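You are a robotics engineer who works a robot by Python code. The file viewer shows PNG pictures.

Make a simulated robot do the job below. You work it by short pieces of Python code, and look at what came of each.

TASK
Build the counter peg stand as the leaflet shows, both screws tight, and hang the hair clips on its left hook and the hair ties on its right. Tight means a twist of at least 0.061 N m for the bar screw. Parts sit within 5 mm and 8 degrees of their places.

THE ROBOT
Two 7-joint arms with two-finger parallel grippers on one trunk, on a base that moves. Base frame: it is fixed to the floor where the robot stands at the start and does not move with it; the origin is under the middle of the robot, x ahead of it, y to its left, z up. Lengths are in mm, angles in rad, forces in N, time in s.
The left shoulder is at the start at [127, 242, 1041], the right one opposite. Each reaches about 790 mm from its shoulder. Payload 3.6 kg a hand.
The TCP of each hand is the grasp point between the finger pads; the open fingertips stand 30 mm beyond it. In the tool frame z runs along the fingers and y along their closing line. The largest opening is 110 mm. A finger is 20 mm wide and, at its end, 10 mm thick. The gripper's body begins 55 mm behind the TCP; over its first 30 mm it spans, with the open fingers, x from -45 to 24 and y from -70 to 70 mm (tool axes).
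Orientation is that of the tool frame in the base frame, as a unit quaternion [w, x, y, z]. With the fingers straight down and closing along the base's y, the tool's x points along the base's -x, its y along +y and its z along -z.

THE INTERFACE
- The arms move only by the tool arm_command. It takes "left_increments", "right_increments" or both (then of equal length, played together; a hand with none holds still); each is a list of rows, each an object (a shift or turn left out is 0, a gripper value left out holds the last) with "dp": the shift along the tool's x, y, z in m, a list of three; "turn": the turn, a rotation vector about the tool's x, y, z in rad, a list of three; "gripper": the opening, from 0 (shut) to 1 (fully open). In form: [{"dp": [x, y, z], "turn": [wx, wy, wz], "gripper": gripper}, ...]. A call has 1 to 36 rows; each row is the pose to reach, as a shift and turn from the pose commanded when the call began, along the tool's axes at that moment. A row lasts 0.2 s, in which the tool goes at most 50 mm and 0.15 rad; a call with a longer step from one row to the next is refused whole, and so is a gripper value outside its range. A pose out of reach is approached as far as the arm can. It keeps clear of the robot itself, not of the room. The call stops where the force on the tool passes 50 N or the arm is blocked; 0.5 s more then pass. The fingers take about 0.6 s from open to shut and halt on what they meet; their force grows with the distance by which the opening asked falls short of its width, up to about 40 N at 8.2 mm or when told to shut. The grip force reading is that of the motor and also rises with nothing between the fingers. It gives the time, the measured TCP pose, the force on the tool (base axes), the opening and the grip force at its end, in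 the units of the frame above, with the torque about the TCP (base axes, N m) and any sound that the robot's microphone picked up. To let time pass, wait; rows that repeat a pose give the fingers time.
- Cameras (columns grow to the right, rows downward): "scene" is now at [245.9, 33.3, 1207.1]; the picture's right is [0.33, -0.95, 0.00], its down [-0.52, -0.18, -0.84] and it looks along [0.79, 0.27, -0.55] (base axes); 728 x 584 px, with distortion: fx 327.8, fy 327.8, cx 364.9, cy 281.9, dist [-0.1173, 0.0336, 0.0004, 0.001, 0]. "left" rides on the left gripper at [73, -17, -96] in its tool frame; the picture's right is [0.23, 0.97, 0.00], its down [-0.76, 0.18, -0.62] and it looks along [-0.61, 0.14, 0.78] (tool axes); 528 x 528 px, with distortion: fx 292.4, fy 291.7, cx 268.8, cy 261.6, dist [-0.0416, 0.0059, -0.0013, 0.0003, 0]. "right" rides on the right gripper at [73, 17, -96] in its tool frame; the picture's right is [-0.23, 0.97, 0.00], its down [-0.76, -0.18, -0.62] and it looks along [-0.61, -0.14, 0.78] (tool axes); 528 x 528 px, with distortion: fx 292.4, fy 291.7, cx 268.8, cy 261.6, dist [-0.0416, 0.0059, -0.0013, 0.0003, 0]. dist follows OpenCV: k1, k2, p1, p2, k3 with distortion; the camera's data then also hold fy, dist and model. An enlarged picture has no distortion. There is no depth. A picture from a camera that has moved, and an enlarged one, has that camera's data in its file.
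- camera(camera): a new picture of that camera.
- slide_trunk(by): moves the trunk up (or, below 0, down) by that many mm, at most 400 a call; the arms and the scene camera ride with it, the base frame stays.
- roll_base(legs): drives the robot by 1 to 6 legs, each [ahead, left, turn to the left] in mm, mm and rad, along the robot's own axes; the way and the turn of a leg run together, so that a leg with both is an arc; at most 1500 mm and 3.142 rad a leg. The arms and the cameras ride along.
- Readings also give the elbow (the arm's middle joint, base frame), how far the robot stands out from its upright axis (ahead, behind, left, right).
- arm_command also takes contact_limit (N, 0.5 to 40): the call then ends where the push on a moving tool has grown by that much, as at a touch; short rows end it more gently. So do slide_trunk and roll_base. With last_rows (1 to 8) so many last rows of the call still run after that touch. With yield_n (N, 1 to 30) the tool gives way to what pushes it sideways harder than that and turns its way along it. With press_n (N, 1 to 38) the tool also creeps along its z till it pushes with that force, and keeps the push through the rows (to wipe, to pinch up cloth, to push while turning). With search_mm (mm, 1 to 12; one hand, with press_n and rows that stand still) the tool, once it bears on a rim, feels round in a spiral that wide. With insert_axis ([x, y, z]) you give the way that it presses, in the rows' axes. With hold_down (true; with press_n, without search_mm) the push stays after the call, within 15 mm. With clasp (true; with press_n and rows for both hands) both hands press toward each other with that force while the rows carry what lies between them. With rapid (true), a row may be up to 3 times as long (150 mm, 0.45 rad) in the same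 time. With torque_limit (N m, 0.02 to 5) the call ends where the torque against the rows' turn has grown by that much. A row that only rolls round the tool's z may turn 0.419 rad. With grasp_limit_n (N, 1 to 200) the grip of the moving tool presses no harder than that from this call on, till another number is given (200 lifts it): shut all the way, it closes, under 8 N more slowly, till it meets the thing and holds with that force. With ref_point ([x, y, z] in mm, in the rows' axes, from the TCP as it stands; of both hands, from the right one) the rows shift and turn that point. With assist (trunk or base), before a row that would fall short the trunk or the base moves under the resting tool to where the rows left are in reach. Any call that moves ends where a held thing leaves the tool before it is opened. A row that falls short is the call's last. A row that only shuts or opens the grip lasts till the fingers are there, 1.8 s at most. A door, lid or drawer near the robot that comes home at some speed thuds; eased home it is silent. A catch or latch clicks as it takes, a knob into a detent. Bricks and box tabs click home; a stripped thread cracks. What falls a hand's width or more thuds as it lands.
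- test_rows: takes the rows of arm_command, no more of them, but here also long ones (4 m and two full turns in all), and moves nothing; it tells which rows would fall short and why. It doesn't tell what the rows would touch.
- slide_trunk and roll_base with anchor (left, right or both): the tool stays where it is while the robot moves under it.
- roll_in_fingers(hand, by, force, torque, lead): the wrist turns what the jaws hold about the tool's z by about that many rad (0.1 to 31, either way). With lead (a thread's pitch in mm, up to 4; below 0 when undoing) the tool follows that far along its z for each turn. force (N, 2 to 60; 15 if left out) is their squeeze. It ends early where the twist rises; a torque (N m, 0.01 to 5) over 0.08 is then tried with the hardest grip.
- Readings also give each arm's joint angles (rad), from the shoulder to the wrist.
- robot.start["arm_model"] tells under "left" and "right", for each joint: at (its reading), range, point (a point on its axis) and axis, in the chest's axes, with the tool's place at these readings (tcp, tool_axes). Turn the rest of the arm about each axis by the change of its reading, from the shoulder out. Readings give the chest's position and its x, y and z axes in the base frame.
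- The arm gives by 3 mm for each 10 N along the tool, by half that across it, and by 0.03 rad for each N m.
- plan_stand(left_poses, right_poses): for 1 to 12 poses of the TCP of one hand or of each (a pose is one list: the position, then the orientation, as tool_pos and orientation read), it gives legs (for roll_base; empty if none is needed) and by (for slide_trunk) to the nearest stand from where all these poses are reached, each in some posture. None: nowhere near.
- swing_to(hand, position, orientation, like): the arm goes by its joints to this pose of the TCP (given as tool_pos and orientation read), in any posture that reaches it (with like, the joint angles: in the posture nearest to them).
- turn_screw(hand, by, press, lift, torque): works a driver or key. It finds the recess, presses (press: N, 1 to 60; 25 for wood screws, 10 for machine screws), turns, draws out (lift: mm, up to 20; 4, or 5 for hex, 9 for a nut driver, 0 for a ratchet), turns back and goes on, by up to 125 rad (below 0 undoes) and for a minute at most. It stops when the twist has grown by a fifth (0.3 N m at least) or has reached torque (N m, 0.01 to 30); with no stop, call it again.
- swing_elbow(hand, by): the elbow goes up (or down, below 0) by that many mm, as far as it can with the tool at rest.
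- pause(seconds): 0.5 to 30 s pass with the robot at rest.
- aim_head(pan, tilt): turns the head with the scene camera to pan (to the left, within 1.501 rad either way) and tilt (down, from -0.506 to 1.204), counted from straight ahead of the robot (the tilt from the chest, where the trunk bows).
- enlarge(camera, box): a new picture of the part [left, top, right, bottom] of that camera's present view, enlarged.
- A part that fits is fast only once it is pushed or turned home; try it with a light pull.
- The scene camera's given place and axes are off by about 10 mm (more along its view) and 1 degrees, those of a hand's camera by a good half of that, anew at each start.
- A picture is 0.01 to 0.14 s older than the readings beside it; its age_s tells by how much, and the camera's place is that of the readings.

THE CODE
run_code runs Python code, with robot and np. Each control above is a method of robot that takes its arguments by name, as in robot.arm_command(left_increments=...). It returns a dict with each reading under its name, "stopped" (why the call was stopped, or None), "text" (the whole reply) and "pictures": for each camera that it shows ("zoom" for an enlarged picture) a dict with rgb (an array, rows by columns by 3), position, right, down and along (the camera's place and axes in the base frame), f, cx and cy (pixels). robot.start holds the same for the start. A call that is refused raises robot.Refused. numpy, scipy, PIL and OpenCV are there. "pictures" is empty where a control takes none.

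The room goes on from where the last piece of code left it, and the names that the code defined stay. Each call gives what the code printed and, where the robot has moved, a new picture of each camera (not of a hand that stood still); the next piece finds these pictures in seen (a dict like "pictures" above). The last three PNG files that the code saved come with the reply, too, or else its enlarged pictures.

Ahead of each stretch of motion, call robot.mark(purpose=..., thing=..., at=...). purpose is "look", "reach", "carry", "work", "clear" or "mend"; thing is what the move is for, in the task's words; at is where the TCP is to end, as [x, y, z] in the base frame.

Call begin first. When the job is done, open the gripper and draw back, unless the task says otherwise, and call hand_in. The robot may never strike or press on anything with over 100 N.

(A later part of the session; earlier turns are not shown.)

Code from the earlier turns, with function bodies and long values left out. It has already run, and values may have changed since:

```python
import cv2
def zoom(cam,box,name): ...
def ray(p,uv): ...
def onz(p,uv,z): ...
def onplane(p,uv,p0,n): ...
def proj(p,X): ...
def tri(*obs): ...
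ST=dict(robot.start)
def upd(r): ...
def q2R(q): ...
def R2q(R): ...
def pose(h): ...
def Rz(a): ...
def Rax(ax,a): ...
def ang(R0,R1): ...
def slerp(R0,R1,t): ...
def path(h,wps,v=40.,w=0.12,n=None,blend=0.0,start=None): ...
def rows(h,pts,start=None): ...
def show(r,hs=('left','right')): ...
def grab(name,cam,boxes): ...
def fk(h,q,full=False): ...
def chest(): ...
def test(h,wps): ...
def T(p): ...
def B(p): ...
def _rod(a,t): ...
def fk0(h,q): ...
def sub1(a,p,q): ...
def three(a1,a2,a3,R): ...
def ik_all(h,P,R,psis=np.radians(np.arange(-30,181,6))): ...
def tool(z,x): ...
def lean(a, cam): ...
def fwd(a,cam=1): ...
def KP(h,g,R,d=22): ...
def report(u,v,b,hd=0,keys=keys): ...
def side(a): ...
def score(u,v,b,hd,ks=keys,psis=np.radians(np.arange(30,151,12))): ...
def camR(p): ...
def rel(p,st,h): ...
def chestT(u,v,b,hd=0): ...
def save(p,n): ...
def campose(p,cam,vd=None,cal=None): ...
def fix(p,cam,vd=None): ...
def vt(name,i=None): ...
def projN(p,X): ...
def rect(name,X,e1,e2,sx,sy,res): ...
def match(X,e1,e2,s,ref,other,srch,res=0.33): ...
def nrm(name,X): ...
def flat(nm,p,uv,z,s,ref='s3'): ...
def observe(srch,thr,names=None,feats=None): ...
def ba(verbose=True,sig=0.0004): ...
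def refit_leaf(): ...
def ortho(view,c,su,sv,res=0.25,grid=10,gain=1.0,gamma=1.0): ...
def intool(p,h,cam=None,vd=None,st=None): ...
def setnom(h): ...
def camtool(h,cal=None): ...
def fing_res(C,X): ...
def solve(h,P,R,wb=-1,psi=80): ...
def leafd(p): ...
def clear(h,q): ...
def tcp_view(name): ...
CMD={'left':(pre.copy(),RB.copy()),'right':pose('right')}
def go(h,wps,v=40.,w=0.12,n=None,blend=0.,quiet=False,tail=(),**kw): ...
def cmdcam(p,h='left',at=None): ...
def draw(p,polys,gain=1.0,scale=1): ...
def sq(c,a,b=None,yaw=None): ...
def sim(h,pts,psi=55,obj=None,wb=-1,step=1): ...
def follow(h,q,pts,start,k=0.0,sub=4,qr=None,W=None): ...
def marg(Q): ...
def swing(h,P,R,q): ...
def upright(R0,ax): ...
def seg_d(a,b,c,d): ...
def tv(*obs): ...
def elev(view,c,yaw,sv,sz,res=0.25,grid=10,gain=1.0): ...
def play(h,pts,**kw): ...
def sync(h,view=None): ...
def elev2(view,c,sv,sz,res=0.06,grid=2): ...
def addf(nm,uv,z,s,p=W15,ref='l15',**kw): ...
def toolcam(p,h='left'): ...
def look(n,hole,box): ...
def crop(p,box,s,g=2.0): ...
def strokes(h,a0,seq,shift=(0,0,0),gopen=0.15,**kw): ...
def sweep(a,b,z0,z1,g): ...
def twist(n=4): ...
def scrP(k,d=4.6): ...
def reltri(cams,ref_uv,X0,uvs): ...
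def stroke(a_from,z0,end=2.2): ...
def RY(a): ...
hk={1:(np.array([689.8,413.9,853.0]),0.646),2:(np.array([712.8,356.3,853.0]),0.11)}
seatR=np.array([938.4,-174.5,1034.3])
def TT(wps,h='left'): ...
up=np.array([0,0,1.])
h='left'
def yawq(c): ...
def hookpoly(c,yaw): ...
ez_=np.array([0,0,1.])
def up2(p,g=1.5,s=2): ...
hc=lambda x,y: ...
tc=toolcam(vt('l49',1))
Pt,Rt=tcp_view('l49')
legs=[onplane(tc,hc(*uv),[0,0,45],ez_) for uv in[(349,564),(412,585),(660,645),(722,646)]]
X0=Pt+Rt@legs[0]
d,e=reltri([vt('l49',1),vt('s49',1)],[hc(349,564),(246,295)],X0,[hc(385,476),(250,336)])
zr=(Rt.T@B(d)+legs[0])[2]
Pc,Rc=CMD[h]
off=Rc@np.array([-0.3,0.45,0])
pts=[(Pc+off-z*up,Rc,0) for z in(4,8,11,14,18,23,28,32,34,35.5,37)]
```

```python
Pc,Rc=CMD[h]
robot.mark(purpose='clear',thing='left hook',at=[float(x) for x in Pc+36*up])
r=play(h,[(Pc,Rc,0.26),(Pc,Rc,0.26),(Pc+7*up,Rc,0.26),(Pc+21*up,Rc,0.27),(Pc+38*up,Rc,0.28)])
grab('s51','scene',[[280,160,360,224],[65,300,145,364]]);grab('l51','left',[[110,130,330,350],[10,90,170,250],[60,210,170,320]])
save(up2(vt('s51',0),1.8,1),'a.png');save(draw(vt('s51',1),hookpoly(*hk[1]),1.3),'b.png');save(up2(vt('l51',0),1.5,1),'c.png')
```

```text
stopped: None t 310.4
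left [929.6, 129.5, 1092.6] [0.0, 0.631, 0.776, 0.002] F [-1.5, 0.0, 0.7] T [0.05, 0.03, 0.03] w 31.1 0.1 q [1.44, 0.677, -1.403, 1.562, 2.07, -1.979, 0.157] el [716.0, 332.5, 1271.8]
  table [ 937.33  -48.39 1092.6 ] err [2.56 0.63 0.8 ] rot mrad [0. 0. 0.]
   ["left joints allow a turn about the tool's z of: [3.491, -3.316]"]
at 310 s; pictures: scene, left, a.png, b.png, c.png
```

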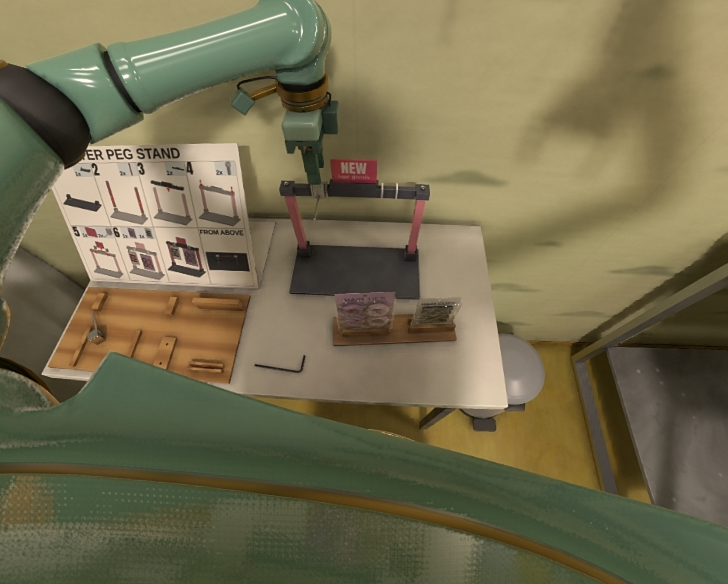

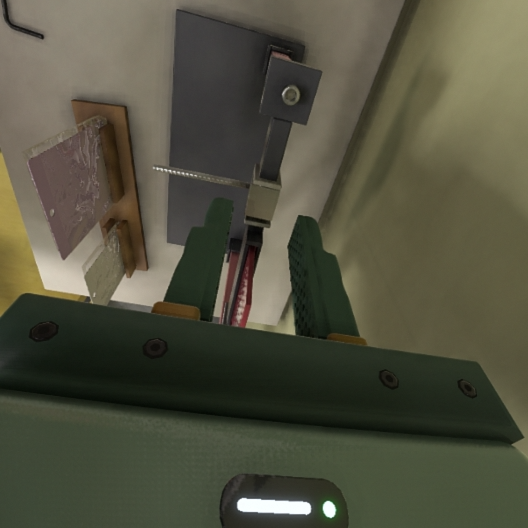

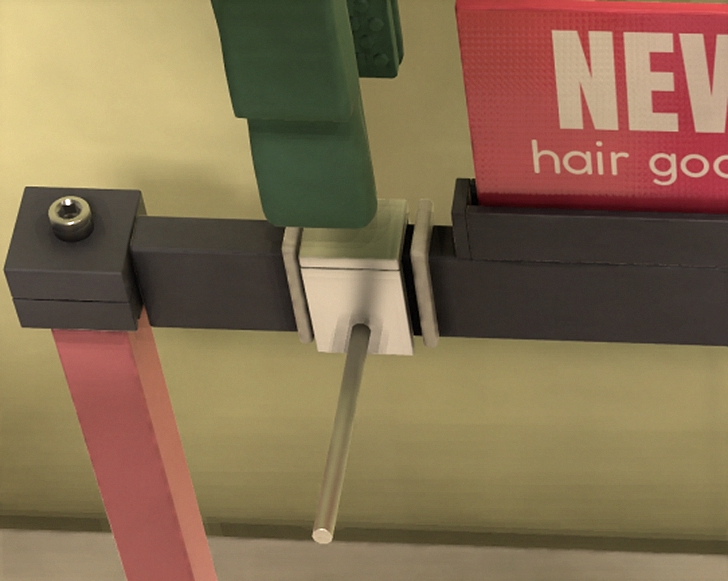

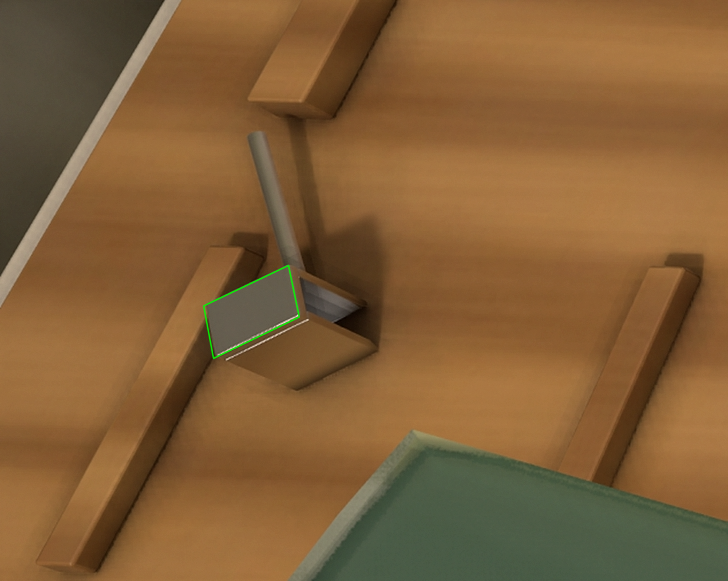

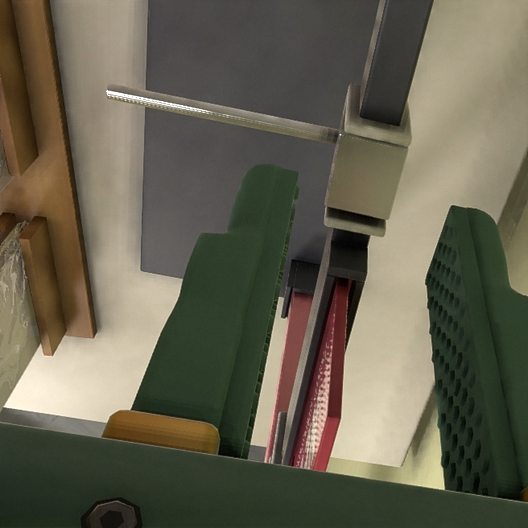

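```python
hk[1]=(np.array([690.3,413.8,853.]),0.646);H1=hk[1][0]+[0,0,18]
robot.mark(purpose='reach',thing='right hook',at=[float(x) for x in B(H1)])
wps=[(B([850,110,1095]),RY(0.2),0.29),(B(H1+[12,-20,95]),RY(0.62),0.29),(B(H1+[0,0,21]),RY(0.646),0.29)]
pts=path(h,wps,42,0.12,None,1.2,start=CMD[h]);Q=follow(h,ST['left_joint angles'],pts,CMD[h]);print(len(pts),marg(Q),min(clear(h,q)[0] for q in Q))
r=go(h,wps,v=42,blend=1.2)
grab('l52','left',[[205,150,325,270]]);grab('s52','scene',[[65,300,145,364]])
save(draw(vt('l52',0),hookpoly(*hk[1]),1.3),'a.png');save(draw(vt('s52',0),hookpoly(*hk[1]),1.3),'b.png')
```

```text
17 (np.float64(0.43), 'row', 7, 'j', 4) 82.20467599660985
stopped: None t 314.4
left [598.7, 536.4, 894.2] [-0.001, 0.358, 0.934, 0.001] F [0.1, 0.6, -0.7] T [-0.01, 0.0, -0.01] w 31.1 0.1 q [1.026, 1.712, -1.944, 1.573, 1.885, -0.707, -0.773] el [442.5, 469.8, 1316.3]
  table [689.23 413.68 894.2 ] err [-1.07 -0.12  2.2 ] rot mrad [2.75 0.64 2.75]
   ["left joints allow a turn about the tool's z of: [2.269, -3.665]"]
at 314 s; pictures: scene, left, a.png, b.png
```

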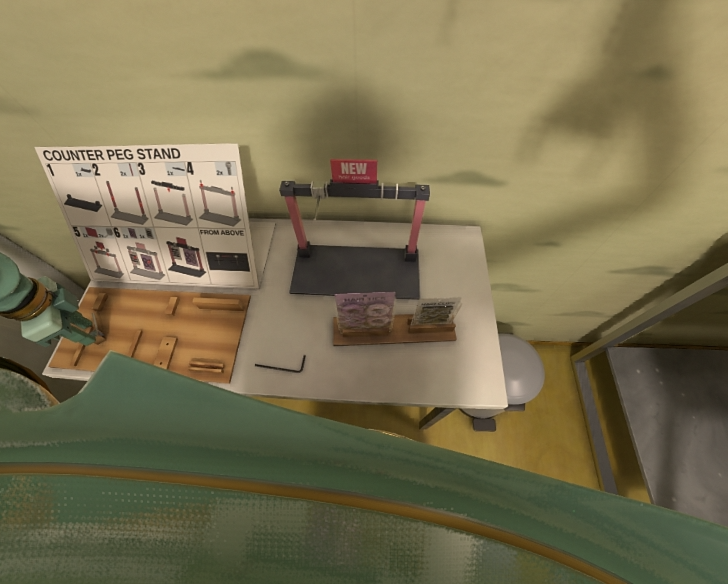

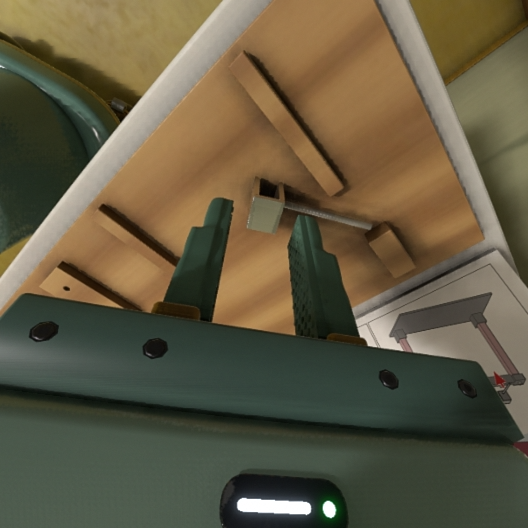

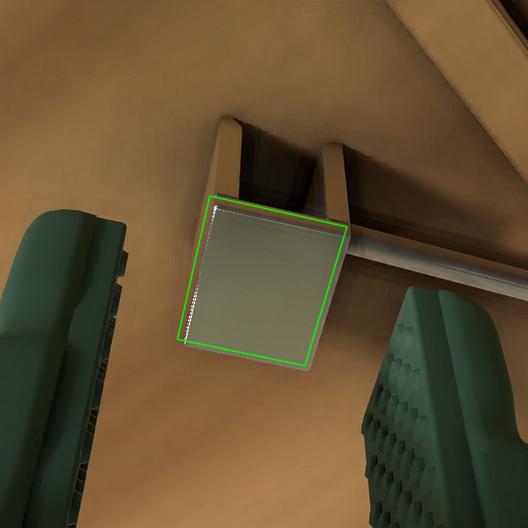

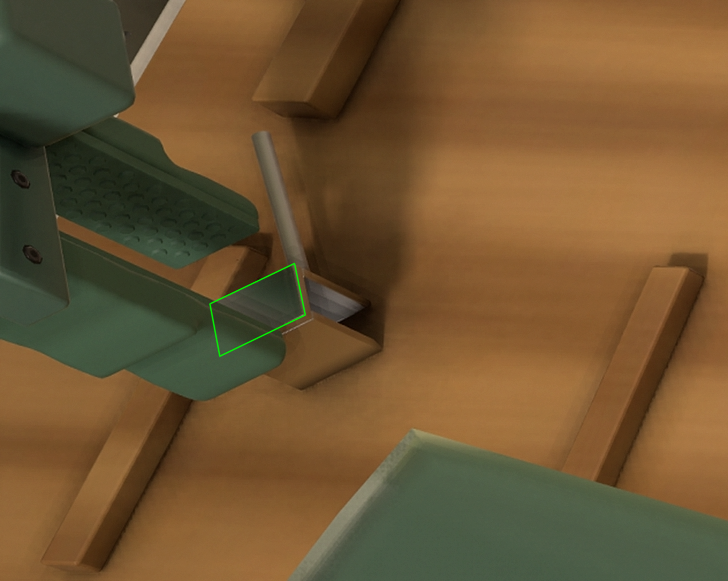

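```python
uvs=[(214,205),(349,234),(310,371),(183,344)]
t=vt('l52',0);Pt,Rt=tcp_view('l52');print(T(Pt),T(pose(h)[0]))
c=[onz(t,uv,852.5) for uv in uvs];ct=np.array([Rt.T@(x-Pt) for x in c]);print(np.round(ct,2),ct.mean(0))
print(np.linalg.norm(np.diff(np.vstack([ct,ct[:1]]),axis=0),axis=1))
a=(ct[1]-ct[0]+ct[2]-ct[3])/2;b=(ct[0]-ct[3]+ct[1]-ct[2])/2;print(np.arctan2(a[0],a[1]),np.arctan2(b[1],b[0]))
m=ct.mean(0)
if abs(m[0])<3 and abs(m[1])<3.5 and 39<m[2]<44:
    Pc,Rc=CMD[h];Pg=Pc+Rc@np.array([m[0],m[1]*0.8,0])-(m[2]-18-1)*up
    pts=[(Pc+(Pg-Pc)*[0.7,0.7,0.2],Rc,0.28),(Pg+10*up,Rc,0.28),(Pg+3*up,Rc,0.27),(Pg,Rc,0.25),(Pg,Rc,0.2),(Pg,Rc,0.14),(Pg,Rc,0.0)]
    r=play(h,pts)
    t=grab('l53','left',[[205,150,325,270],[230,140,410,320]]);save(vt('l53',0),'a.png')
```

```text
[689.61 413.69 894.18] [689.23 413.68 894.2 ]
[[  8.28  -6.83  41.71]
 [  8.41   9.61  41.7 ]
 [-11.45   9.93  41.64]
 [-11.32  -6.74  41.65]] [-1.52  1.49 41.68]
[16.44 19.86 16.67 19.59]
-8.215139681694562e-05 -0.010399864973568455
stopped: None t 316.7
left [601.3, 537.8, 870.2] [-0.003, 0.359, 0.933, -0.001] F [0.7, -0.7, -0.4] T [0.0, 0.0, 0.02] w 15.9 38.3 q [0.998, 1.634, -1.983, 1.501, 1.923, -0.634, -0.822] el [460.2, 470.0, 1303.0]
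  table [692.05 414.56 870.2 ] err [-0.12  1.26  0.88] rot mrad [1.48 6.15 0.16]
   ["left joints allow a turn about the tool's z of: [2.094, -3.84]"]
at 317 s; pictures: scene, left, a.png
```

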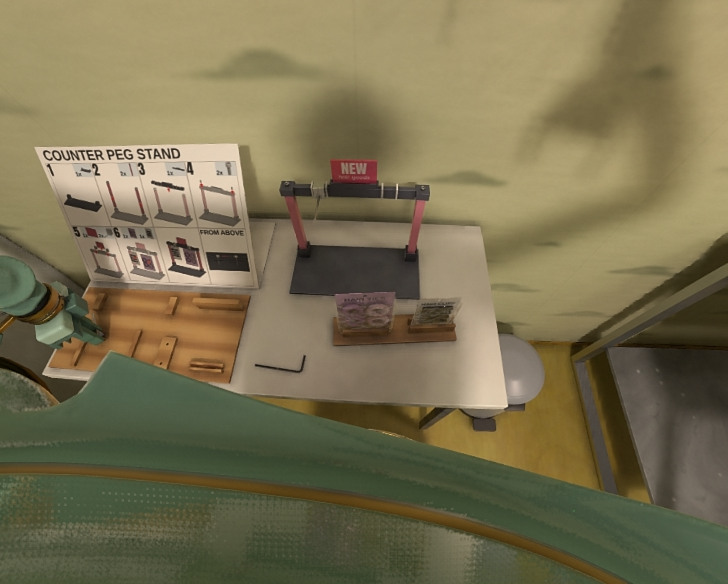

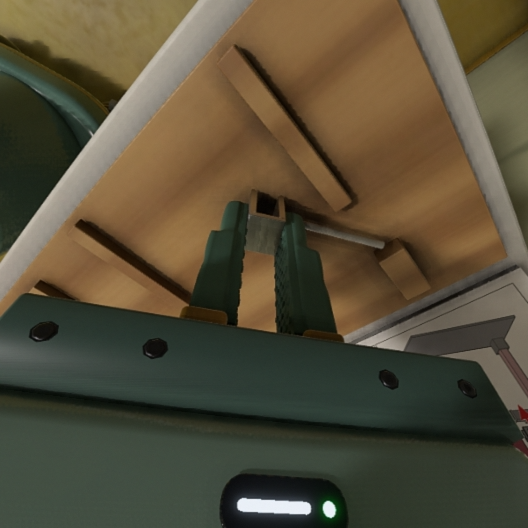

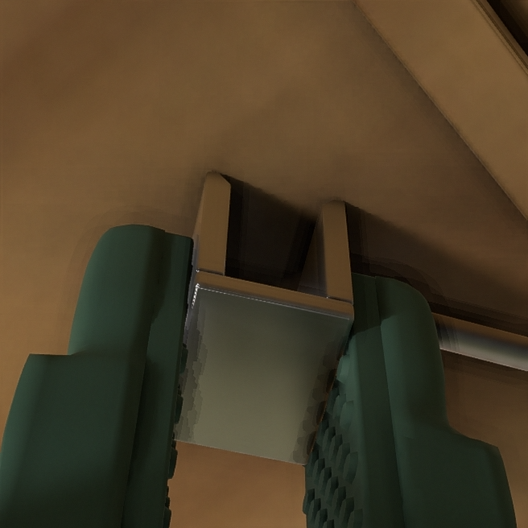

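```python
t=toolcam(vt('l53',0))
print([np.round(onplane(t,uv,[0,0,17.7],ez_),2) for uv in[(196,283),(353,318),(304,464),(175,439)]])
print('legs',[np.round(onplane(t,uv,[0,0,44.7],ez_),2) for uv in[(207,172),(232,180),(322,201),(345,202)]])
Pc,Rc=CMD[h];aR=0.017-np.pi
hovR=B(seatR+[0,0.4,54])
wps=[(Pc+25*up,Rc,0),(B([700,385,945]),RY(0.35),0),(B([740,270,1020]),RY(-0.45),0),(B([795,120,1085]),RY(-1.35),0),(B([845,-50,1110]),RY(-2.3),0),(B([905,-176,1108]),RY(-3.02),0),(B(seatR+[-3,0.4,66]),RY(aR),0),(hovR,RY(aR),0)]
pts=path(h,wps,30,0.14,None,1.2,start=CMD[h]);Q=follow(h,ST['left_joint angles'],pts,CMD[h]);print(len(pts),marg(Q),min(clear(h,q)[0] for q in Q),np.round(Q[-1],2))
print(np.round([T(p[0]) for p in pts])[-8:])
print(robot.test_rows(left_increments=rows(h,pts,CMD[h]))['text'])
```

```text
[array([10.98, -8.3 , 17.7 ]), array([10.8 ,  8.28, 17.7 ]), array([-8.74,  8.04, 17.7 ]), array([-8.73, -6.73, 17.7 ])]
legs [array([10.78, -8.32, 44.7 ]), array([10.49, -5.23, 44.7 ]), array([10.4 ,  5.83, 44.7 ]), array([10.93,  8.55, 44.7 ])]
31 (np.float64(0.19), 'row', 30, 'j', 7) 123.40031487704397 [ 1.3   0.26 -1.15  1.27  1.96 -2.22 -2.81]
[[ 855.  -70. 1109.]
 [ 866.  -94. 1109.]
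 [ 877. -117. 1109.]
 [ 888. -141. 1109.]
 [ 902. -161. 1107.]
 [ 919. -173. 1102.]
 [ 935. -174. 1097.]
 [ 938. -174. 1088.]]
left hand would fall short: row 25, 26, 27 (row 25: joint 3, 7 at its end (1 is at the shoulder); short by 2.0 mm and 0.506 rad; another posture of the arm reaches the last pose; with assist the robot looks for a place from which the rows are in reach)
at 317 s; pictures: scene
```

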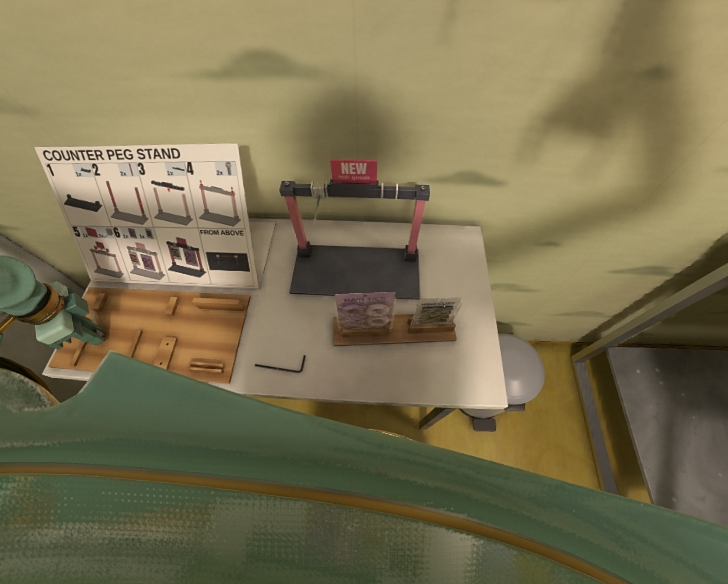

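```python
hovR=B(seatR+[0,0.9,54])
def mk(P,A,v=30,w=0.14):
    wps=[(Pc+25*up,Rc,0)]+[(B(p),RY(a),0) for p,a in zip(P,A)]+[(B(seatR+[-3,0.9,66]),RY(aR),0),(hovR,RY(aR),0)]
    return wps,path(h,wps,v,w,None,1.2,start=CMD[h])
Pa=[[700,385,945],[740,270,1020],[795,120,1085],[845,-50,1110],[905,-176,1108]]
Pb=[[705,385,960],[770,260,1060],[830,100,1120],[860,-60,1130],[900,-178,1112]]
Pcx=[[700,385,945],[720,270,1000],[750,110,1050],[800,-70,1090],[890,-178,1105]]
cands={}
for pn,P in(('a',Pa),('b',Pb),('c',Pcx)):
  for an,A in(('even',[0.35,-0.45,-1.35,-2.3,-3.02]),('late',[0.55,0.1,-0.6,-1.6,-2.8]),('later',[0.6,0.35,-0.2,-1.1,-2.6]),('early',[0.2,-0.8,-1.8,-2.6,-3.05])):
    wps,pts=mk(P,A,v=42)
    if len(pts)>36: print(pn,an,len(pts));continue
    cands[pn,an]=(wps,pts)
    Q=follow(h,ST['left_joint angles'],pts,CMD[h])
    print(pn,an,len(pts),marg(Q),round(min(clear(h,q)[0] for q in Q)),np.round(Q[-1],2),robot.test_rows(left_increments=rows(h,pts,CMD[h]))['text'][:150])
```

```text
a even 30 (np.float64(0.19), 'row', 29, 'j', 7) 123 [ 1.3   0.26 -1.15  1.27  1.96 -2.22 -2.81] left hand would fall short: row 25, 26, 27 (row 25: joint 3, 7 at its end (1 is at the shoulder); short by 2.0 mm and 0.401 rad; another posture of th
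a late 31 (np.float64(0.25), 'row', 30, 'j', 7) 129 [ 1.21  0.22 -0.99  1.27  1.92 -2.39 -2.75] left hand would fall short: row 26, 27 (row 26: joint 3, 7 at its end (1 is at the shoulder); short by 2.0 mm and 0.332 rad; another posture of the ar
a later 33 (np.float64(0.29), 'row', 8, 'j', 4) 129 [ 1.15  0.17 -0.88  1.27  1.9  -2.51 -2.71] left hand would fall short: row 28, 29 (row 28: joint 3, 7 at its end (1 is at the shoulder); short by 1.0 mm and 0.314 rad; another posture of the ar
a early 31 (np.float64(0.16), 'row', 30, 'j', 7) 125 [ 1.35  0.28 -1.24  1.27  1.98 -2.14 -2.84] left hand would fall short: row 25, 26, 27, 28 (row 25: joint 3, 7 at its end (1 is at the shoulder); short by 3.0 mm and 0.611 rad; another posture o
b even 30 (np.float64(0.23), 'row', 29, 'j', 7) 129 [ 1.24  0.23 -1.04  1.27  1.93 -2.34 -2.77] left hand would fall short: row 24, 25, 26, 27 (row 24: joint 3, 7 at its end (1 is at the shoulder); short by 2.0 mm and 0.524 rad; another posture o
b late 32 (np.float64(0.27), 'row', 30, 'j', 6) 129 [ 1.13  0.15 -0.82  1.27  1.89 -2.57 -2.69] left hand would fall short: row 27, 28, 29 (row 27: joint 3, 7 at its end (1 is at the shoulder); short by 2.0 mm and 0.332 rad; another posture of th
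b later 34 (np.float64(0.09), 'row', 32, 'j', 6) 129 [ 1.06  0.08 -0.68  1.27  1.89 -2.77 -2.6 ] left hand would fall short: row 29, 30 (row 29: joint 3, 7 at its end (1 is at the shoulder); short by 2.0 mm and 0.314 rad; another posture of the ar
b early 31 (np.float64(0.19), 'row', 30, 'j', 7) 129 [ 1.3   0.26 -1.14  1.27  1.96 -2.23 -2.81] left hand would fall short: row 25, 26, 27 (row 25: joint 3, 7 at its end (1 is at the shoulder); short by 2.0 mm and 0.524 rad; another posture of th
c even 31 (np.float64(0.15), 'row', 15, 'j', 4) 129 [ 1.33  0.27 -1.2   1.27  1.97 -2.18 -2.83] left hand would fall short: row 25, 26, 27, 28 (row 25: joint 3, 7 at its end (1 is at the shoulder); short by 2.0 mm and 0.628 rad; another posture o
c late 31 (np.float64(0.15), 'row', 10, 'j', 4) 129 [ 1.24  0.23 -1.04  1.27  1.93 -2.34 -2.77] left hand would fall short: row 26, 27, 28 (row 26: joint 3, 7 at its end (1 is at the shoulder); short by 2.0 mm and 0.367 rad; another posture of th
c later 33 (np.float64(0.15), 'row', 9, 'j', 4) 129 [ 1.18  0.2  -0.93  1.27  1.91 -2.45 -2.73] left hand would fall short: row 28, 29 (row 28: joint 3, 7 at its end (1 is at the shoulder); short by 2.0 mm and 0.332 rad; another posture of the ar
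c early 31 (np.float64(0.15), 'row', 30, 'j', 7) 129 [ 1.37  0.29 -1.27  1.27  1.99 -2.11 -2.86] left hand would fall short: row 25, 26, 27 (row 25: joint 3, 7 at its end (1 is at the shoulder); short by 3.0 mm and 0.716 rad; another posture of th
at 317 s; pictures: scene
```

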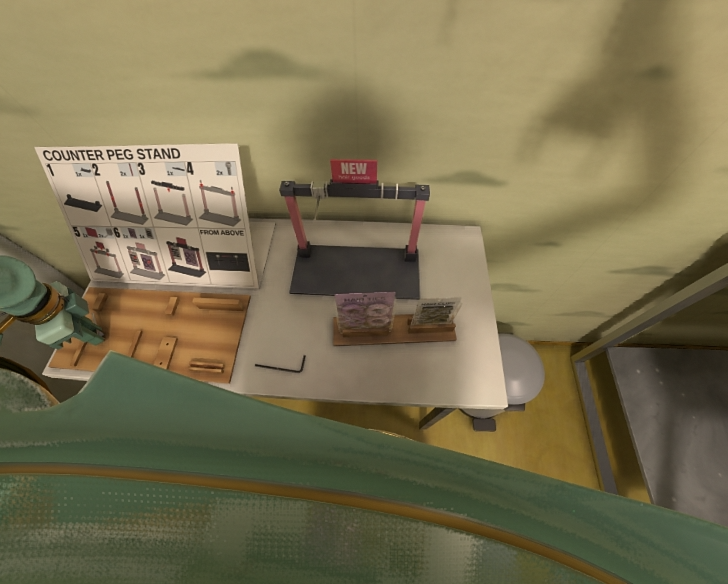

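```python
np.set_printoptions(suppress=True,linewidth=160)
cp,cR=chest()
for psi in range(0,181,15):
    s=ik_all(h,cR.T@(hovR-cp),cR.T@RY(aR),[np.radians(psi)])
    for x in s:
        P_,R_,ax,pt=fk0(h,x[3:]);print(psi,np.round(x,2),np.round(T(cp+cR@pt[3])))
```

```text
30 [30.    0.   -1.    1.03  0.04 -0.6   1.27  1.91 -2.9  -2.53 -0.03] [ 749.   12. 1162.]
30 [30.    0.    1.    1.03  0.04 -0.6   1.27  2.4   2.9  -2.05 -0.03] [ 749.   12. 1162.]
30 [30.    1.   -1.   -2.11  3.1   2.54  1.27  1.91 -2.9  -2.53 -0.96] [ 748.   12. 1162.]
30 [30.    1.    1.   -2.11  3.1   2.54  1.27  2.4   2.9  -2.05 -0.96] [ 748.   12. 1162.]
45 [45.    0.   -1.    1.13  0.15 -0.82  1.27  1.89 -2.57 -2.69  0.29] [ 765.   39. 1186.]
45 [45.    0.    1.    1.13  0.15 -0.82  1.27  2.95  2.57 -1.63 -0.09] [ 765.   39. 1186.]
45 [45.    1.   -1.   -2.01  2.99  2.32  1.27  1.89 -2.57 -2.69 -0.86] [ 765.   40. 1186.]
45 [45.    1.    1.   -2.01  2.99  2.32  1.27  2.95  2.57 -1.63 -0.86] [ 765.   40. 1186.]
60 [60.    0.   -1.    1.25  0.24 -1.06  1.27  1.94 -2.31 -2.78  0.22] [ 779.   60. 1218.]
60 [60.    0.    1.    1.25  0.24 -1.06  1.27 -2.9   2.31 -1.34 -0.04] [ 779.   60. 1218.]
60 [60.    1.   -1.   -1.89  2.9   2.08  1.27  1.94 -2.31 -2.78 -0.74] [ 779.   61. 1218.]
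60 [60.    1.    1.   -1.89  2.9   2.08  1.27 -2.9   2.31 -1.34 -0.74] [ 779.   61. 1218.]
75 [75.    0.   -1.    1.4   0.3  -1.32  1.27  2.   -2.07 -2.87  0.13] [ 789.   73. 1254.]
75 [75.    0.    1.    1.4   0.3  -1.32  1.27 -2.54  2.07 -1.13  0.32] [ 789.   73. 1254.]
75 [75.    1.   -1.   -1.75  2.85  1.83  1.27  2.   -2.07 -2.87 -0.59] [ 789.   73. 1254.]
75 [75.    1.    1.   -1.75  2.85  1.83  1.27 -2.54  2.07 -1.13 -0.59] [ 789.   73. 1254.]
90 [90.    0.   -1.    1.55  0.31 -1.58  1.27  2.09 -1.84 -2.96  0.04] [ 794.   77. 1294.]
90 [90.    0.    1.    1.55  0.31 -1.58  1.27 -2.21  1.84 -0.99  0.65] [ 794.   77. 1294.]
90 [90.    1.   -1.   -1.59  2.83  1.56  1.27  2.09 -1.84 -2.96 -0.44] [ 794.   77. 1294.]
90 [90.    1.    1.   -1.59  2.83  1.56  1.27 -2.21  1.84 -0.99 -0.44] [ 794.   77. 1294.]
105 [105.     0.    -1.     1.71   0.29  -1.84   1.27   2.21  -1.63  -3.07  -0.06] [ 795.   72. 1334.]
105 [105.     0.     1.     1.71   0.29  -1.84   1.27  -1.91   1.63  -0.9    0.69] [ 795.   72. 1334.]
105 [105.     1.    -1.    -1.44   2.85   1.3    1.27   2.21  -1.63  -3.07  -0.28] [ 795.   72. 1334.]
105 [105.     1.     1.    -1.44   2.85   1.3    1.27  -1.91   1.63  -0.9   -0.28] [ 795.   72. 1334.]
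120 [120.     0.    -1.     1.85   0.24  -2.09   1.27   2.35  -1.43   3.1   -0.09] [ 790.   57. 1372.]
120 [120.     0.     1.     1.85   0.24  -2.09   1.27  -1.61   1.43  -0.86   0.47] [ 790.   57. 1372.]
120 [120.     1.    -1.    -1.29   2.91   1.05   1.27   2.35  -1.43   3.1   -0.34] [ 790.   57. 1371.]
120 [120.     1.     1.    -1.29   2.91   1.05   1.27  -1.61   1.43  -0.86  -0.34] [ 790.   57. 1371.]
135 [135.     0.    -1.     1.97   0.15  -2.33   1.27   2.53  -1.25   2.95   0.05] [ 781.   35. 1404.]
135 [135.     0.     1.     1.97   0.15  -2.33   1.27  -1.31   1.25  -0.88   0.24] [ 781.   35. 1404.]
135 [135.     1.    -1.    -1.17   3.     0.81   1.27   2.53  -1.25   2.95  -0.43] [ 781.   35. 1404.]
135 [135.     1.     1.    -1.17   3.     0.81   1.27  -1.31   1.25  -0.88  -0.43] [ 781.   35. 1404.]
150 [150.     0.    -1.     2.07   0.03  -2.55   1.27   2.76  -1.11   2.78   0.01] [ 768.    6. 1429.]
150 [150.     0.     1.     2.07   0.03  -2.55   1.27  -0.98   1.11  -0.97   0.01] [ 768.    6. 1429.]
150 [150.     1.    -1.    -1.07   3.11   0.59   1.27   2.76  -1.11   2.78  -0.54] [ 768.    6. 1429.]
150 [150.     1.     1.    -1.07   3.11   0.59   1.27  -0.98   1.11  -0.97  -0.54] [ 768.    6. 1429.]
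165 [165.     0.    -1.     2.14  -0.1   -2.77   1.27   3.04  -1.01   2.57  -0.2 ] [ 752.  -27. 1445.]
165 [165.     0.     1.     2.14  -0.1   -2.77   1.27  -0.64   1.01  -1.11  -0.2 ] [ 752.  -27. 1445.]
165 [165.     1.    -1.    -1.01  -3.04   0.37   1.27   3.04  -1.01   2.57  -2.64] [ 752.  -27. 1445.]
165 [165.     1.     1.    -1.01  -3.04   0.37   1.27  -0.64   1.01  -1.11  -2.64] [ 752.  -27. 1445.]
180 [180.     0.    -1.     2.18  -0.24  -2.98   1.27  -2.91  -0.97   2.35  -0.41] [ 734.  -63. 1451.]
180 [180.     0.     1.     2.18  -0.24  -2.98   1.27  -0.28   0.97  -1.31  -0.41] [ 734.  -63. 1451.]
180 [180.     1.    -1.    -0.96  -2.9    0.17   1.27  -2.91  -0.97   2.35  -2.5 ] [ 734.  -62. 1451.]
180 [180.     1.     1.    -0.96  -2.9    0.17   1.27  -0.28   0.97  -1.31  -2.5 ] [ 734.  -62. 1451.]
at 317 s; pictures: none, as the robot has not moved
```

```python
print(robot.test_rows(left_increments=rows(h,cands['a','even'][0],CMD[h]))['text'][:200])
print(robot.test_rows(left_increments=rows(h,cands['b','late'][0],CMD[h]))['text'][:200])
def jsim(q0,q1,n=14):
    cp,cR=chest()
    for s in np.linspace(0,1,n):
        q=q0+(q1-q0)*s;P,R,ax,pt=fk0(h,q);P=cp+cR@P;R=cR@R
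        print(np.round(T(P)),'tilt',round(np.degrees(np.arccos(-R[2,2]))),'leaf',round(clear(h,q)[0]),'pegtip',np.round(T(P+R@[0,66,33])),'cam',np.round(T(P+R@[73,-17,-96])),'elbow',np.round(T(cp+cR@pt[3])))
Ps=B([700,395,960]);qs=follow(h,ST['left_joint angles'],[(Ps,RY(0.5),0)],CMD[h],sub=10)[-1];print(qs)
Pe=B([900,-174,1115]);qe=solve(h,Pe,RY(aR),-1,55);print(qe)
jsim(qs,qe[:7])
```

```text
every row is in reach
left hand would fall short: row 6 (row 6: joint 3, 7 at its end (1 is at the shoulder); short by 3.0 mm and 0.14 rad; another posture of the arm reaches the last pose; with assist the robot looks for 
[ 1.07  1.86 -1.77  1.76  1.86 -0.96 -0.75]
[ 1.2   0.25 -0.97  1.48  2.14 -2.6  -2.45  0.26]
[700. 395. 960.] tilt 1 leaf 156 pegtip [758. 427. 927.] cam [ 650.  451. 1056.] elbow [ 486.  380. 1345.]
[737. 359. 955.] tilt 3 leaf 116 pegtip [800. 372. 918.] cam [ 709.  428. 1050.] elbow [ 520.  379. 1326.]
[771. 319. 952.] tilt 5 leaf 84 pegtip [834. 314. 914.] cam [ 766.  396. 1046.] elbow [ 554.  373. 1307.]
[802. 277. 954.] tilt 7 leaf 60 pegtip [860. 254. 914.] cam [ 821.  355. 1045.] elbow [ 587.  362. 1289.]
[829. 233. 958.] tilt 8 leaf 45 pegtip [877. 193. 919.] cam [ 870.  305. 1047.] elbow [ 618.  346. 1273.]
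[852. 187. 966.] tilt 9 leaf 23 pegtip [887. 134. 928.] cam [ 913.  248. 1052.] elbow [ 648.  327. 1258.]
[871. 140. 977.] tilt 10 leaf -2 pegtip [890.  79. 941.] cam [ 947.  185. 1060.] elbow [ 676.  303. 1244.]
[886.  93. 990.] tilt 10 leaf -17 pegtip [887.  28. 956.] cam [ 972.  118. 1073.] elbow [ 700.  276. 1233.]
[ 897.   47. 1006.] tilt 9 leaf 10 pegtip [881. -18. 974.] cam [ 986.   50. 1089.] elbow [ 722.  246. 1223.]
[ 905.    1. 1025.] tilt 8 leaf 46 pegtip [871. -58. 994.] cam [ 990.  -18. 1109.] elbow [ 740.  213. 1215.]
[ 908.  -45. 1045.] tilt 7 leaf 81 pegtip [ 861.  -93. 1016.] cam [ 985.  -83. 1132.] elbow [ 755.  178. 1209.]
[ 909.  -89. 1067.] tilt 5 leaf 131 pegtip [ 851. -124. 1038.] cam [ 970. -144. 1157.] elbow [ 765.  142. 1206.]
[ 906. -132. 1090.] tilt 3 leaf 181 pegtip [ 841. -150. 1060.] cam [ 947. -199. 1183.] elbow [ 772.  105. 1204.]
[ 900. -174. 1115.] tilt 1 leaf 194 pegtip [ 834. -175. 1082.] cam [ 918. -247. 1211.] elbow [ 774.   67. 1205.]
at 317 s; pictures: scene
```

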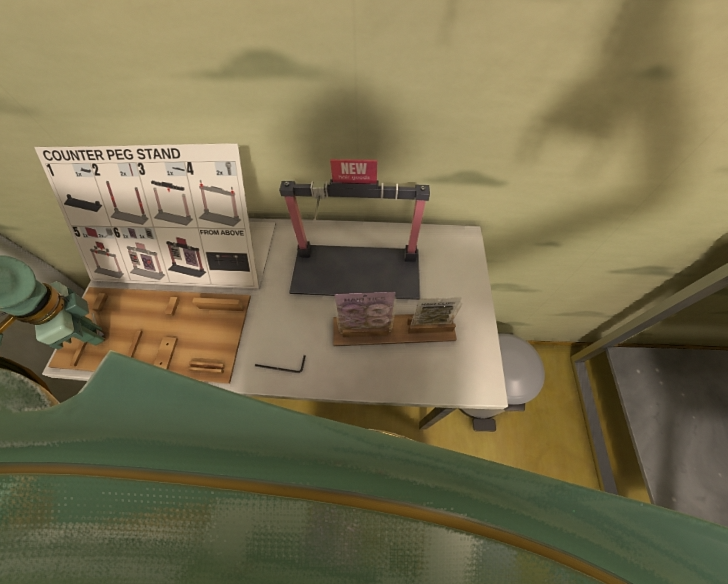

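```python
wps=[(Pc+25*up,Rc,0),(B([705,385,950]),RY(0.45),0),(B([760,260,1040]),RY(-0.3),0),(B([815,60,1115]),RY(-1.4),0)]
pts=path(h,wps,36,0.14,None,1.2,start=CMD[h]);Q=follow(h,ST['left_joint angles'],pts,CMD[h]);print(len(pts),marg(Q),min(clear(h,q)[0] for q in Q),np.round(Q[-1],2))
txt=robot.test_rows(left_increments=rows(h,pts,CMD[h]))['text'];print(txt)
if txt.startswith('every'):
    robot.mark(purpose='carry',thing='right hook',at=[float(x) for x in B(seatR+[0,0.9,21])])
    r=play(h,pts)
    wps=[(B([860,-90,1120]),RY(-2.4),0),(B([905,-176,1110]),RY(-3.02),0),(B(seatR+[-3,0.9,66]),RY(aR),0),(hovR,RY(aR),0)]
    pts=path(h,wps,36,0.14,None,1.0,start=CMD[h]);Q=follow(h,ST['left_joint angles'],pts,CMD[h]);print(len(pts),marg(Q),min(clear(h,q)[0] for q in Q),np.round(Q[-1],2))
    print(robot.test_rows(left_increments=rows(h,pts,CMD[h]))['text'])
```

```text
18 (np.float64(0.3), 'row', 13, 'j', 4) 128.0990806610426 [ 1.37  1.18 -1.32  2.17  2.17 -2.01 -1.14]
every row is in reach
stopped: None t 320.8
left [791.4, 213.3, 1115.1] [-0.003, 0.983, 0.182, -0.003] F [0.9, 0.1, -0.3] T [0.01, 0.01, 0.0] w 15.9 39.0 q [1.372, 1.173, -1.319, 2.162, 2.173, -2.016, -1.127] el [604.6, 432.4, 1289.7]
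  table [ 817.44   60.   1115.1 ] err [ 2.44 -0.    0.1 ] rot mrad [6.06 5.94 5.35]
   ["left joints allow a turn about the tool's z of: [2.269, -4.189]"]
15 (np.float64(0.22), 'row', 14, 'j', 7) 137.07615956308888 [ 1.24  0.24 -1.05  1.27  1.93 -2.32 -2.78]
every row is in reach
at 321 s; pictures: scene, left
```

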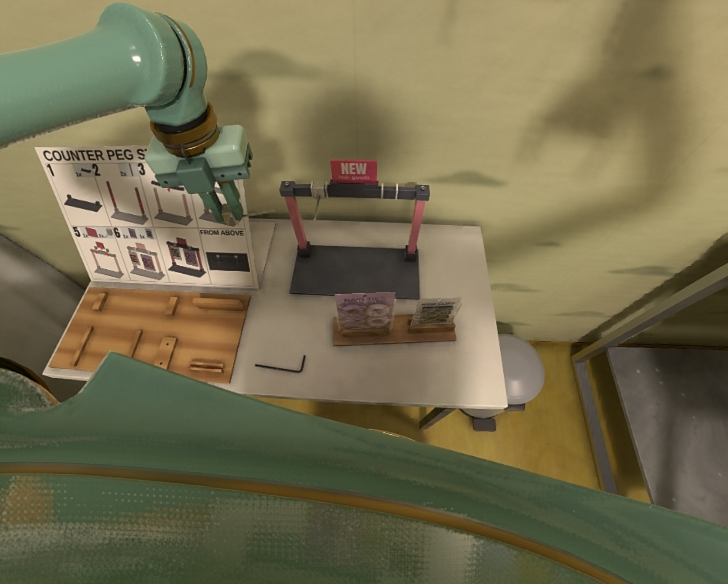

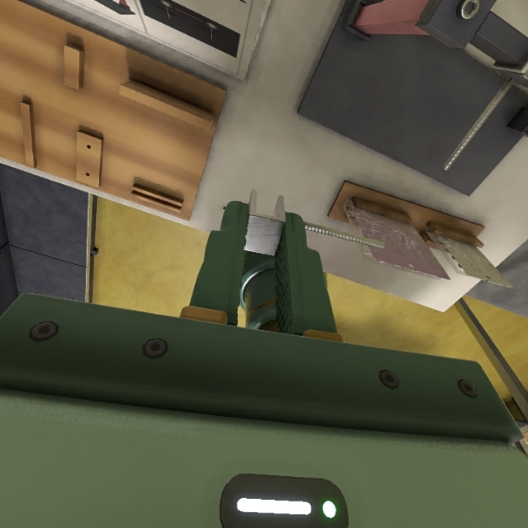

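```python
grab('l54','left',[[330,170,528,310],[420,0,528,190]])
r=play(h,pts)
grab('l55','left',[[205,130,325,250],[222,145,310,233]]);grab('s55','scene',[[355,155,435,219],[370,168,410,200]])
save(up2(vt('l55',1),1.6,2),'a.png');save(up2(vt('s55',1),1.8,1),'b.png');save(up2(vt('s55',0),1.8,1),'c.png')
```

```text
stopped: None t 324.1
left [955.5, 7.4, 1087.2] [-0.002, 0.776, -0.631, 0.0] F [-0.6, -0.3, 0.3] T [0.02, -0.01, 0.0] w 15.9 38.2 q [1.283, 0.257, -1.108, 1.279, 1.955, -2.274, -2.789] el [756.9, 210.1, 1225.2]
  table [ 939.7  -173.19 1087.2 ] err [ 1.3   0.41 -1.1 ] rot mrad [ 2.57 -3.06 -1.61]
   ["left joints allow a turn about the tool's z of: [0.349, -6.283]"]
at 324 s; pictures: scene, left, a.png, b.png, c.png
```

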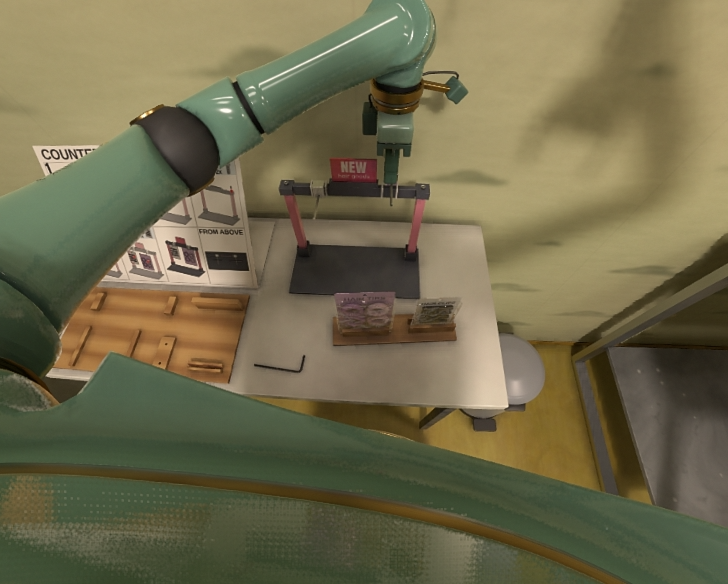

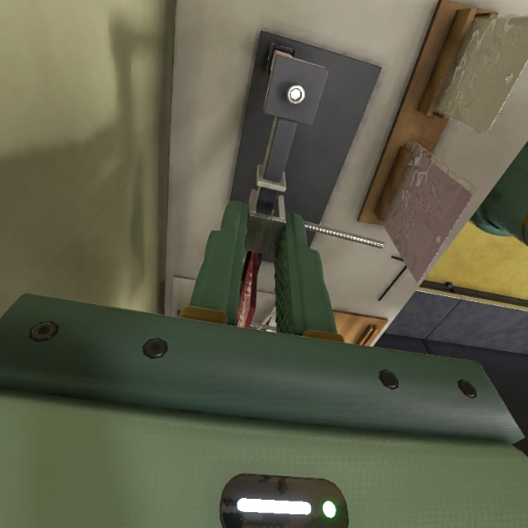

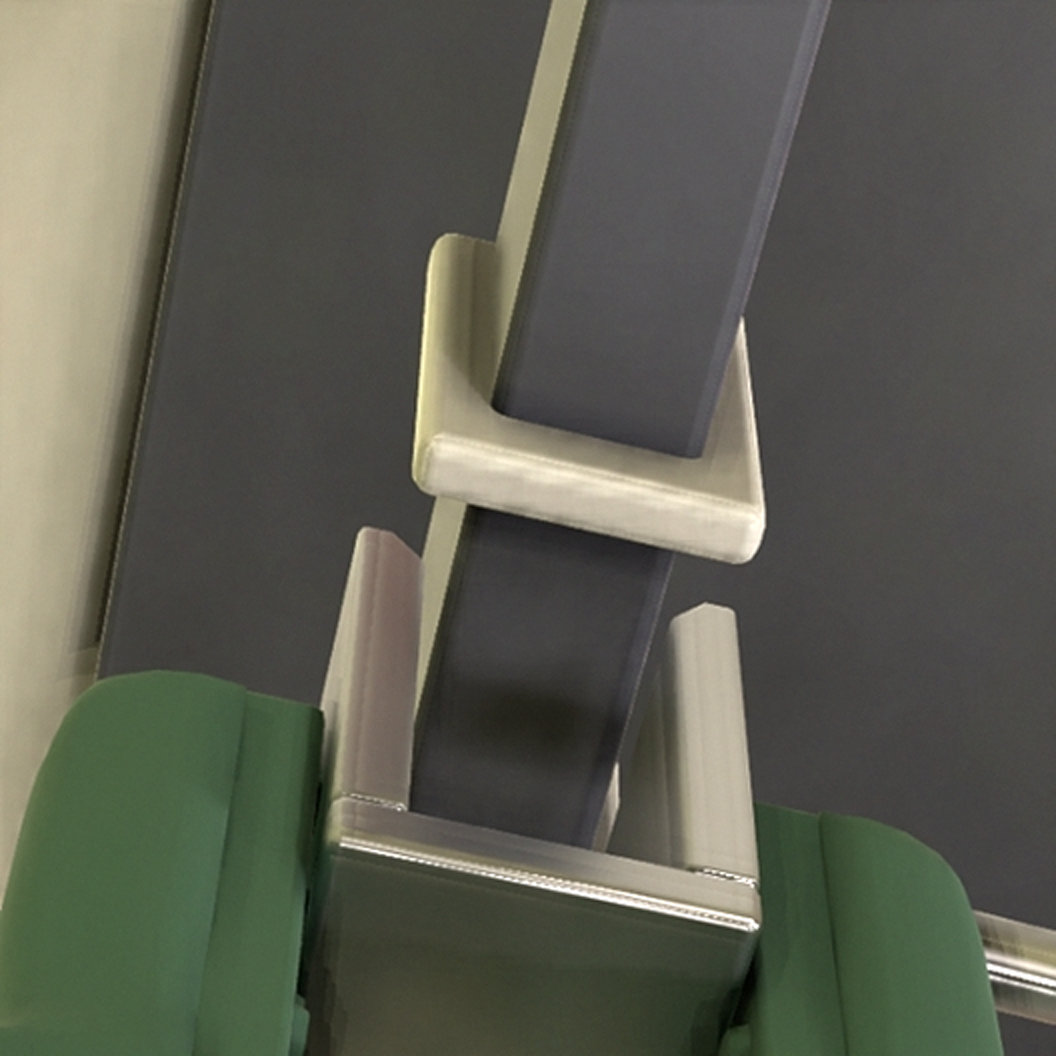

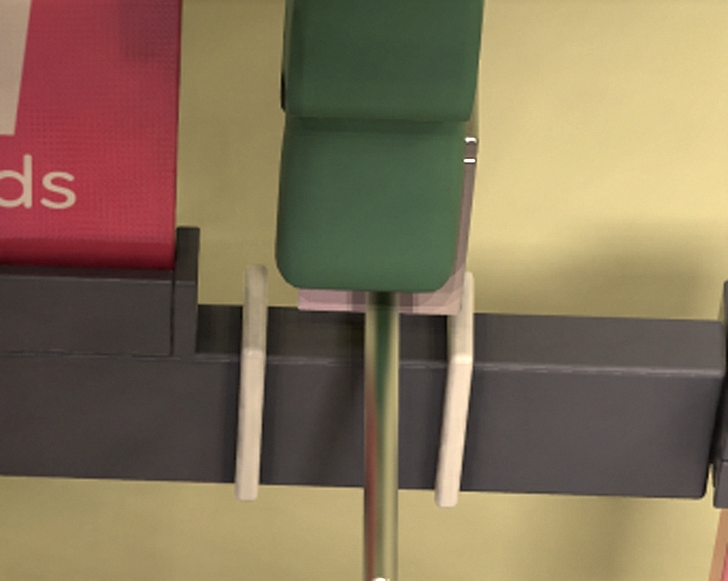

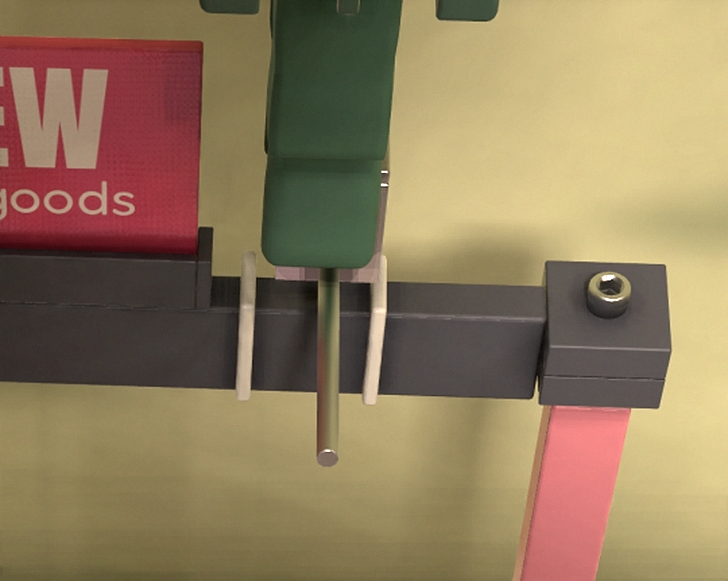

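```python
tc=toolcam(vt('l55',1));Pt,Rt=tcp_view('l55')
legs=[onplane(tc,hc(*uv),[0,0,44.7],ez_) for uv in[(360,526),(422,553),(672,614),(735,608)]];print('legs',np.round(legs,2))
X0=Pt+Rt@legs[3]
d,e=reltri([vt('l55',1),vt('s55',1)],[hc(735,608),(458,314)],X0,[hc(757,567),(450,358)]);print(d,e, Rt.T@B(d)+legs[3])
zr=(Rt.T@B(d)+legs[3])[2]
for z in(zr-1,zr,zr+1):
    print(round(z,1),'rib',np.round([onplane(tc,hc(*uv),[0,0,z],ez_) for uv in[(412,490),(757,567),(424,430),(766,513)]],2).tolist())
    print('   bar',np.round([onplane(tc,hc(*uv),[0,0,z+3],ez_) for uv in[(492,410),(703,459),(587,0),(829,0),(466,505),(675,551)]],2).tolist())
print(T(Pt),T(pose(h)[0]))
```

```text
legs [[10.88 -8.38 44.7 ]
 [10.29 -5.5  44.7 ]
 [10.07  5.83 44.7 ]
 [11.    8.46 44.7 ]]
[-1.39  0.47 -5.85] [0.03, 0.03] [10.52  9.86 50.55]
49.5 rib [[10.91, -6.24, 49.55], [10.99, 9.7, 49.55], [13.76, -6.31, 49.55], [13.58, 9.39, 49.55]]
   bar [[14.15, -3.37, 52.55], [14.15, 6.42, 52.55], [32.39, -3.51, 52.55], [34.77, 6.28, 52.55], [9.47, -3.51, 52.55], [9.55, 6.33, 52.55]]
50.5 rib [[10.47, -6.17, 50.55], [10.55, 9.87, 50.55], [13.35, -6.25, 50.55], [13.16, 9.56, 50.55]]
   bar [[13.74, -3.29, 53.55], [13.74, 6.57, 53.55], [32.11, -3.43, 53.55], [34.5, 6.43, 53.55], [9.03, -3.43, 53.55], [9.11, 6.48, 53.55]]
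51.5 rib [[10.03, -6.11, 51.55], [10.12, 10.04, 51.55], [12.93, -6.19, 51.55], [12.74, 9.73, 51.55]]
   bar [[13.33, -3.21, 54.55], [13.34, 6.71, 54.55], [31.82, -3.35, 54.55], [34.23, 6.57, 54.55], [8.6, -3.35, 54.55], [8.68, 6.62, 54.55]]
[ 940.12 -173.25 1087.8 ] [ 939.7  -173.19 1087.2 ]
at 324 s; pictures: none, as the robot has not moved
```

```python
Pc,Rc=CMD[h];Pm0=pose(h)[0];off=Rc@np.array([-1.7,1.2,0])
r=play(h,[(Pc+off*0.7-1.5*up,Rc,0),(Pc+off-4*up,Rc,0)])
print('moved',Rc.T@(pose(h)[0]-Pm0))
grab('l56','left',[[222,145,310,233]]);grab('s56','scene',[[370,168,410,200]])
save(up2(vt('l56',0),1.6,2),'a.png');save(up2(vt('s56',0),1.8,1),'b.png')
```

```text
stopped: None t 325.0
left [953.7, 8.8, 1083.8] [-0.001, 0.776, -0.63, 0.0] F [-1.2, 0.2, -0.3] T [-0.02, 0.0, -0.01] w 15.9 38.3 q [1.274, 0.262, -1.11, 1.293, 1.95, -2.271, -2.786] el [758.4, 214.7, 1220.9]
  table [ 938.2  -171.47 1083.8 ] err [ 1.03  0.45 -0.5 ] rot mrad [ 1.29 -1.53 -0.06]
   ["left joints allow a turn about the tool's z of: [0.349, -6.283]"]
moved [-1.74  1.47  3.4 ]
at 325 s; pictures: scene, a.png, b.png
```

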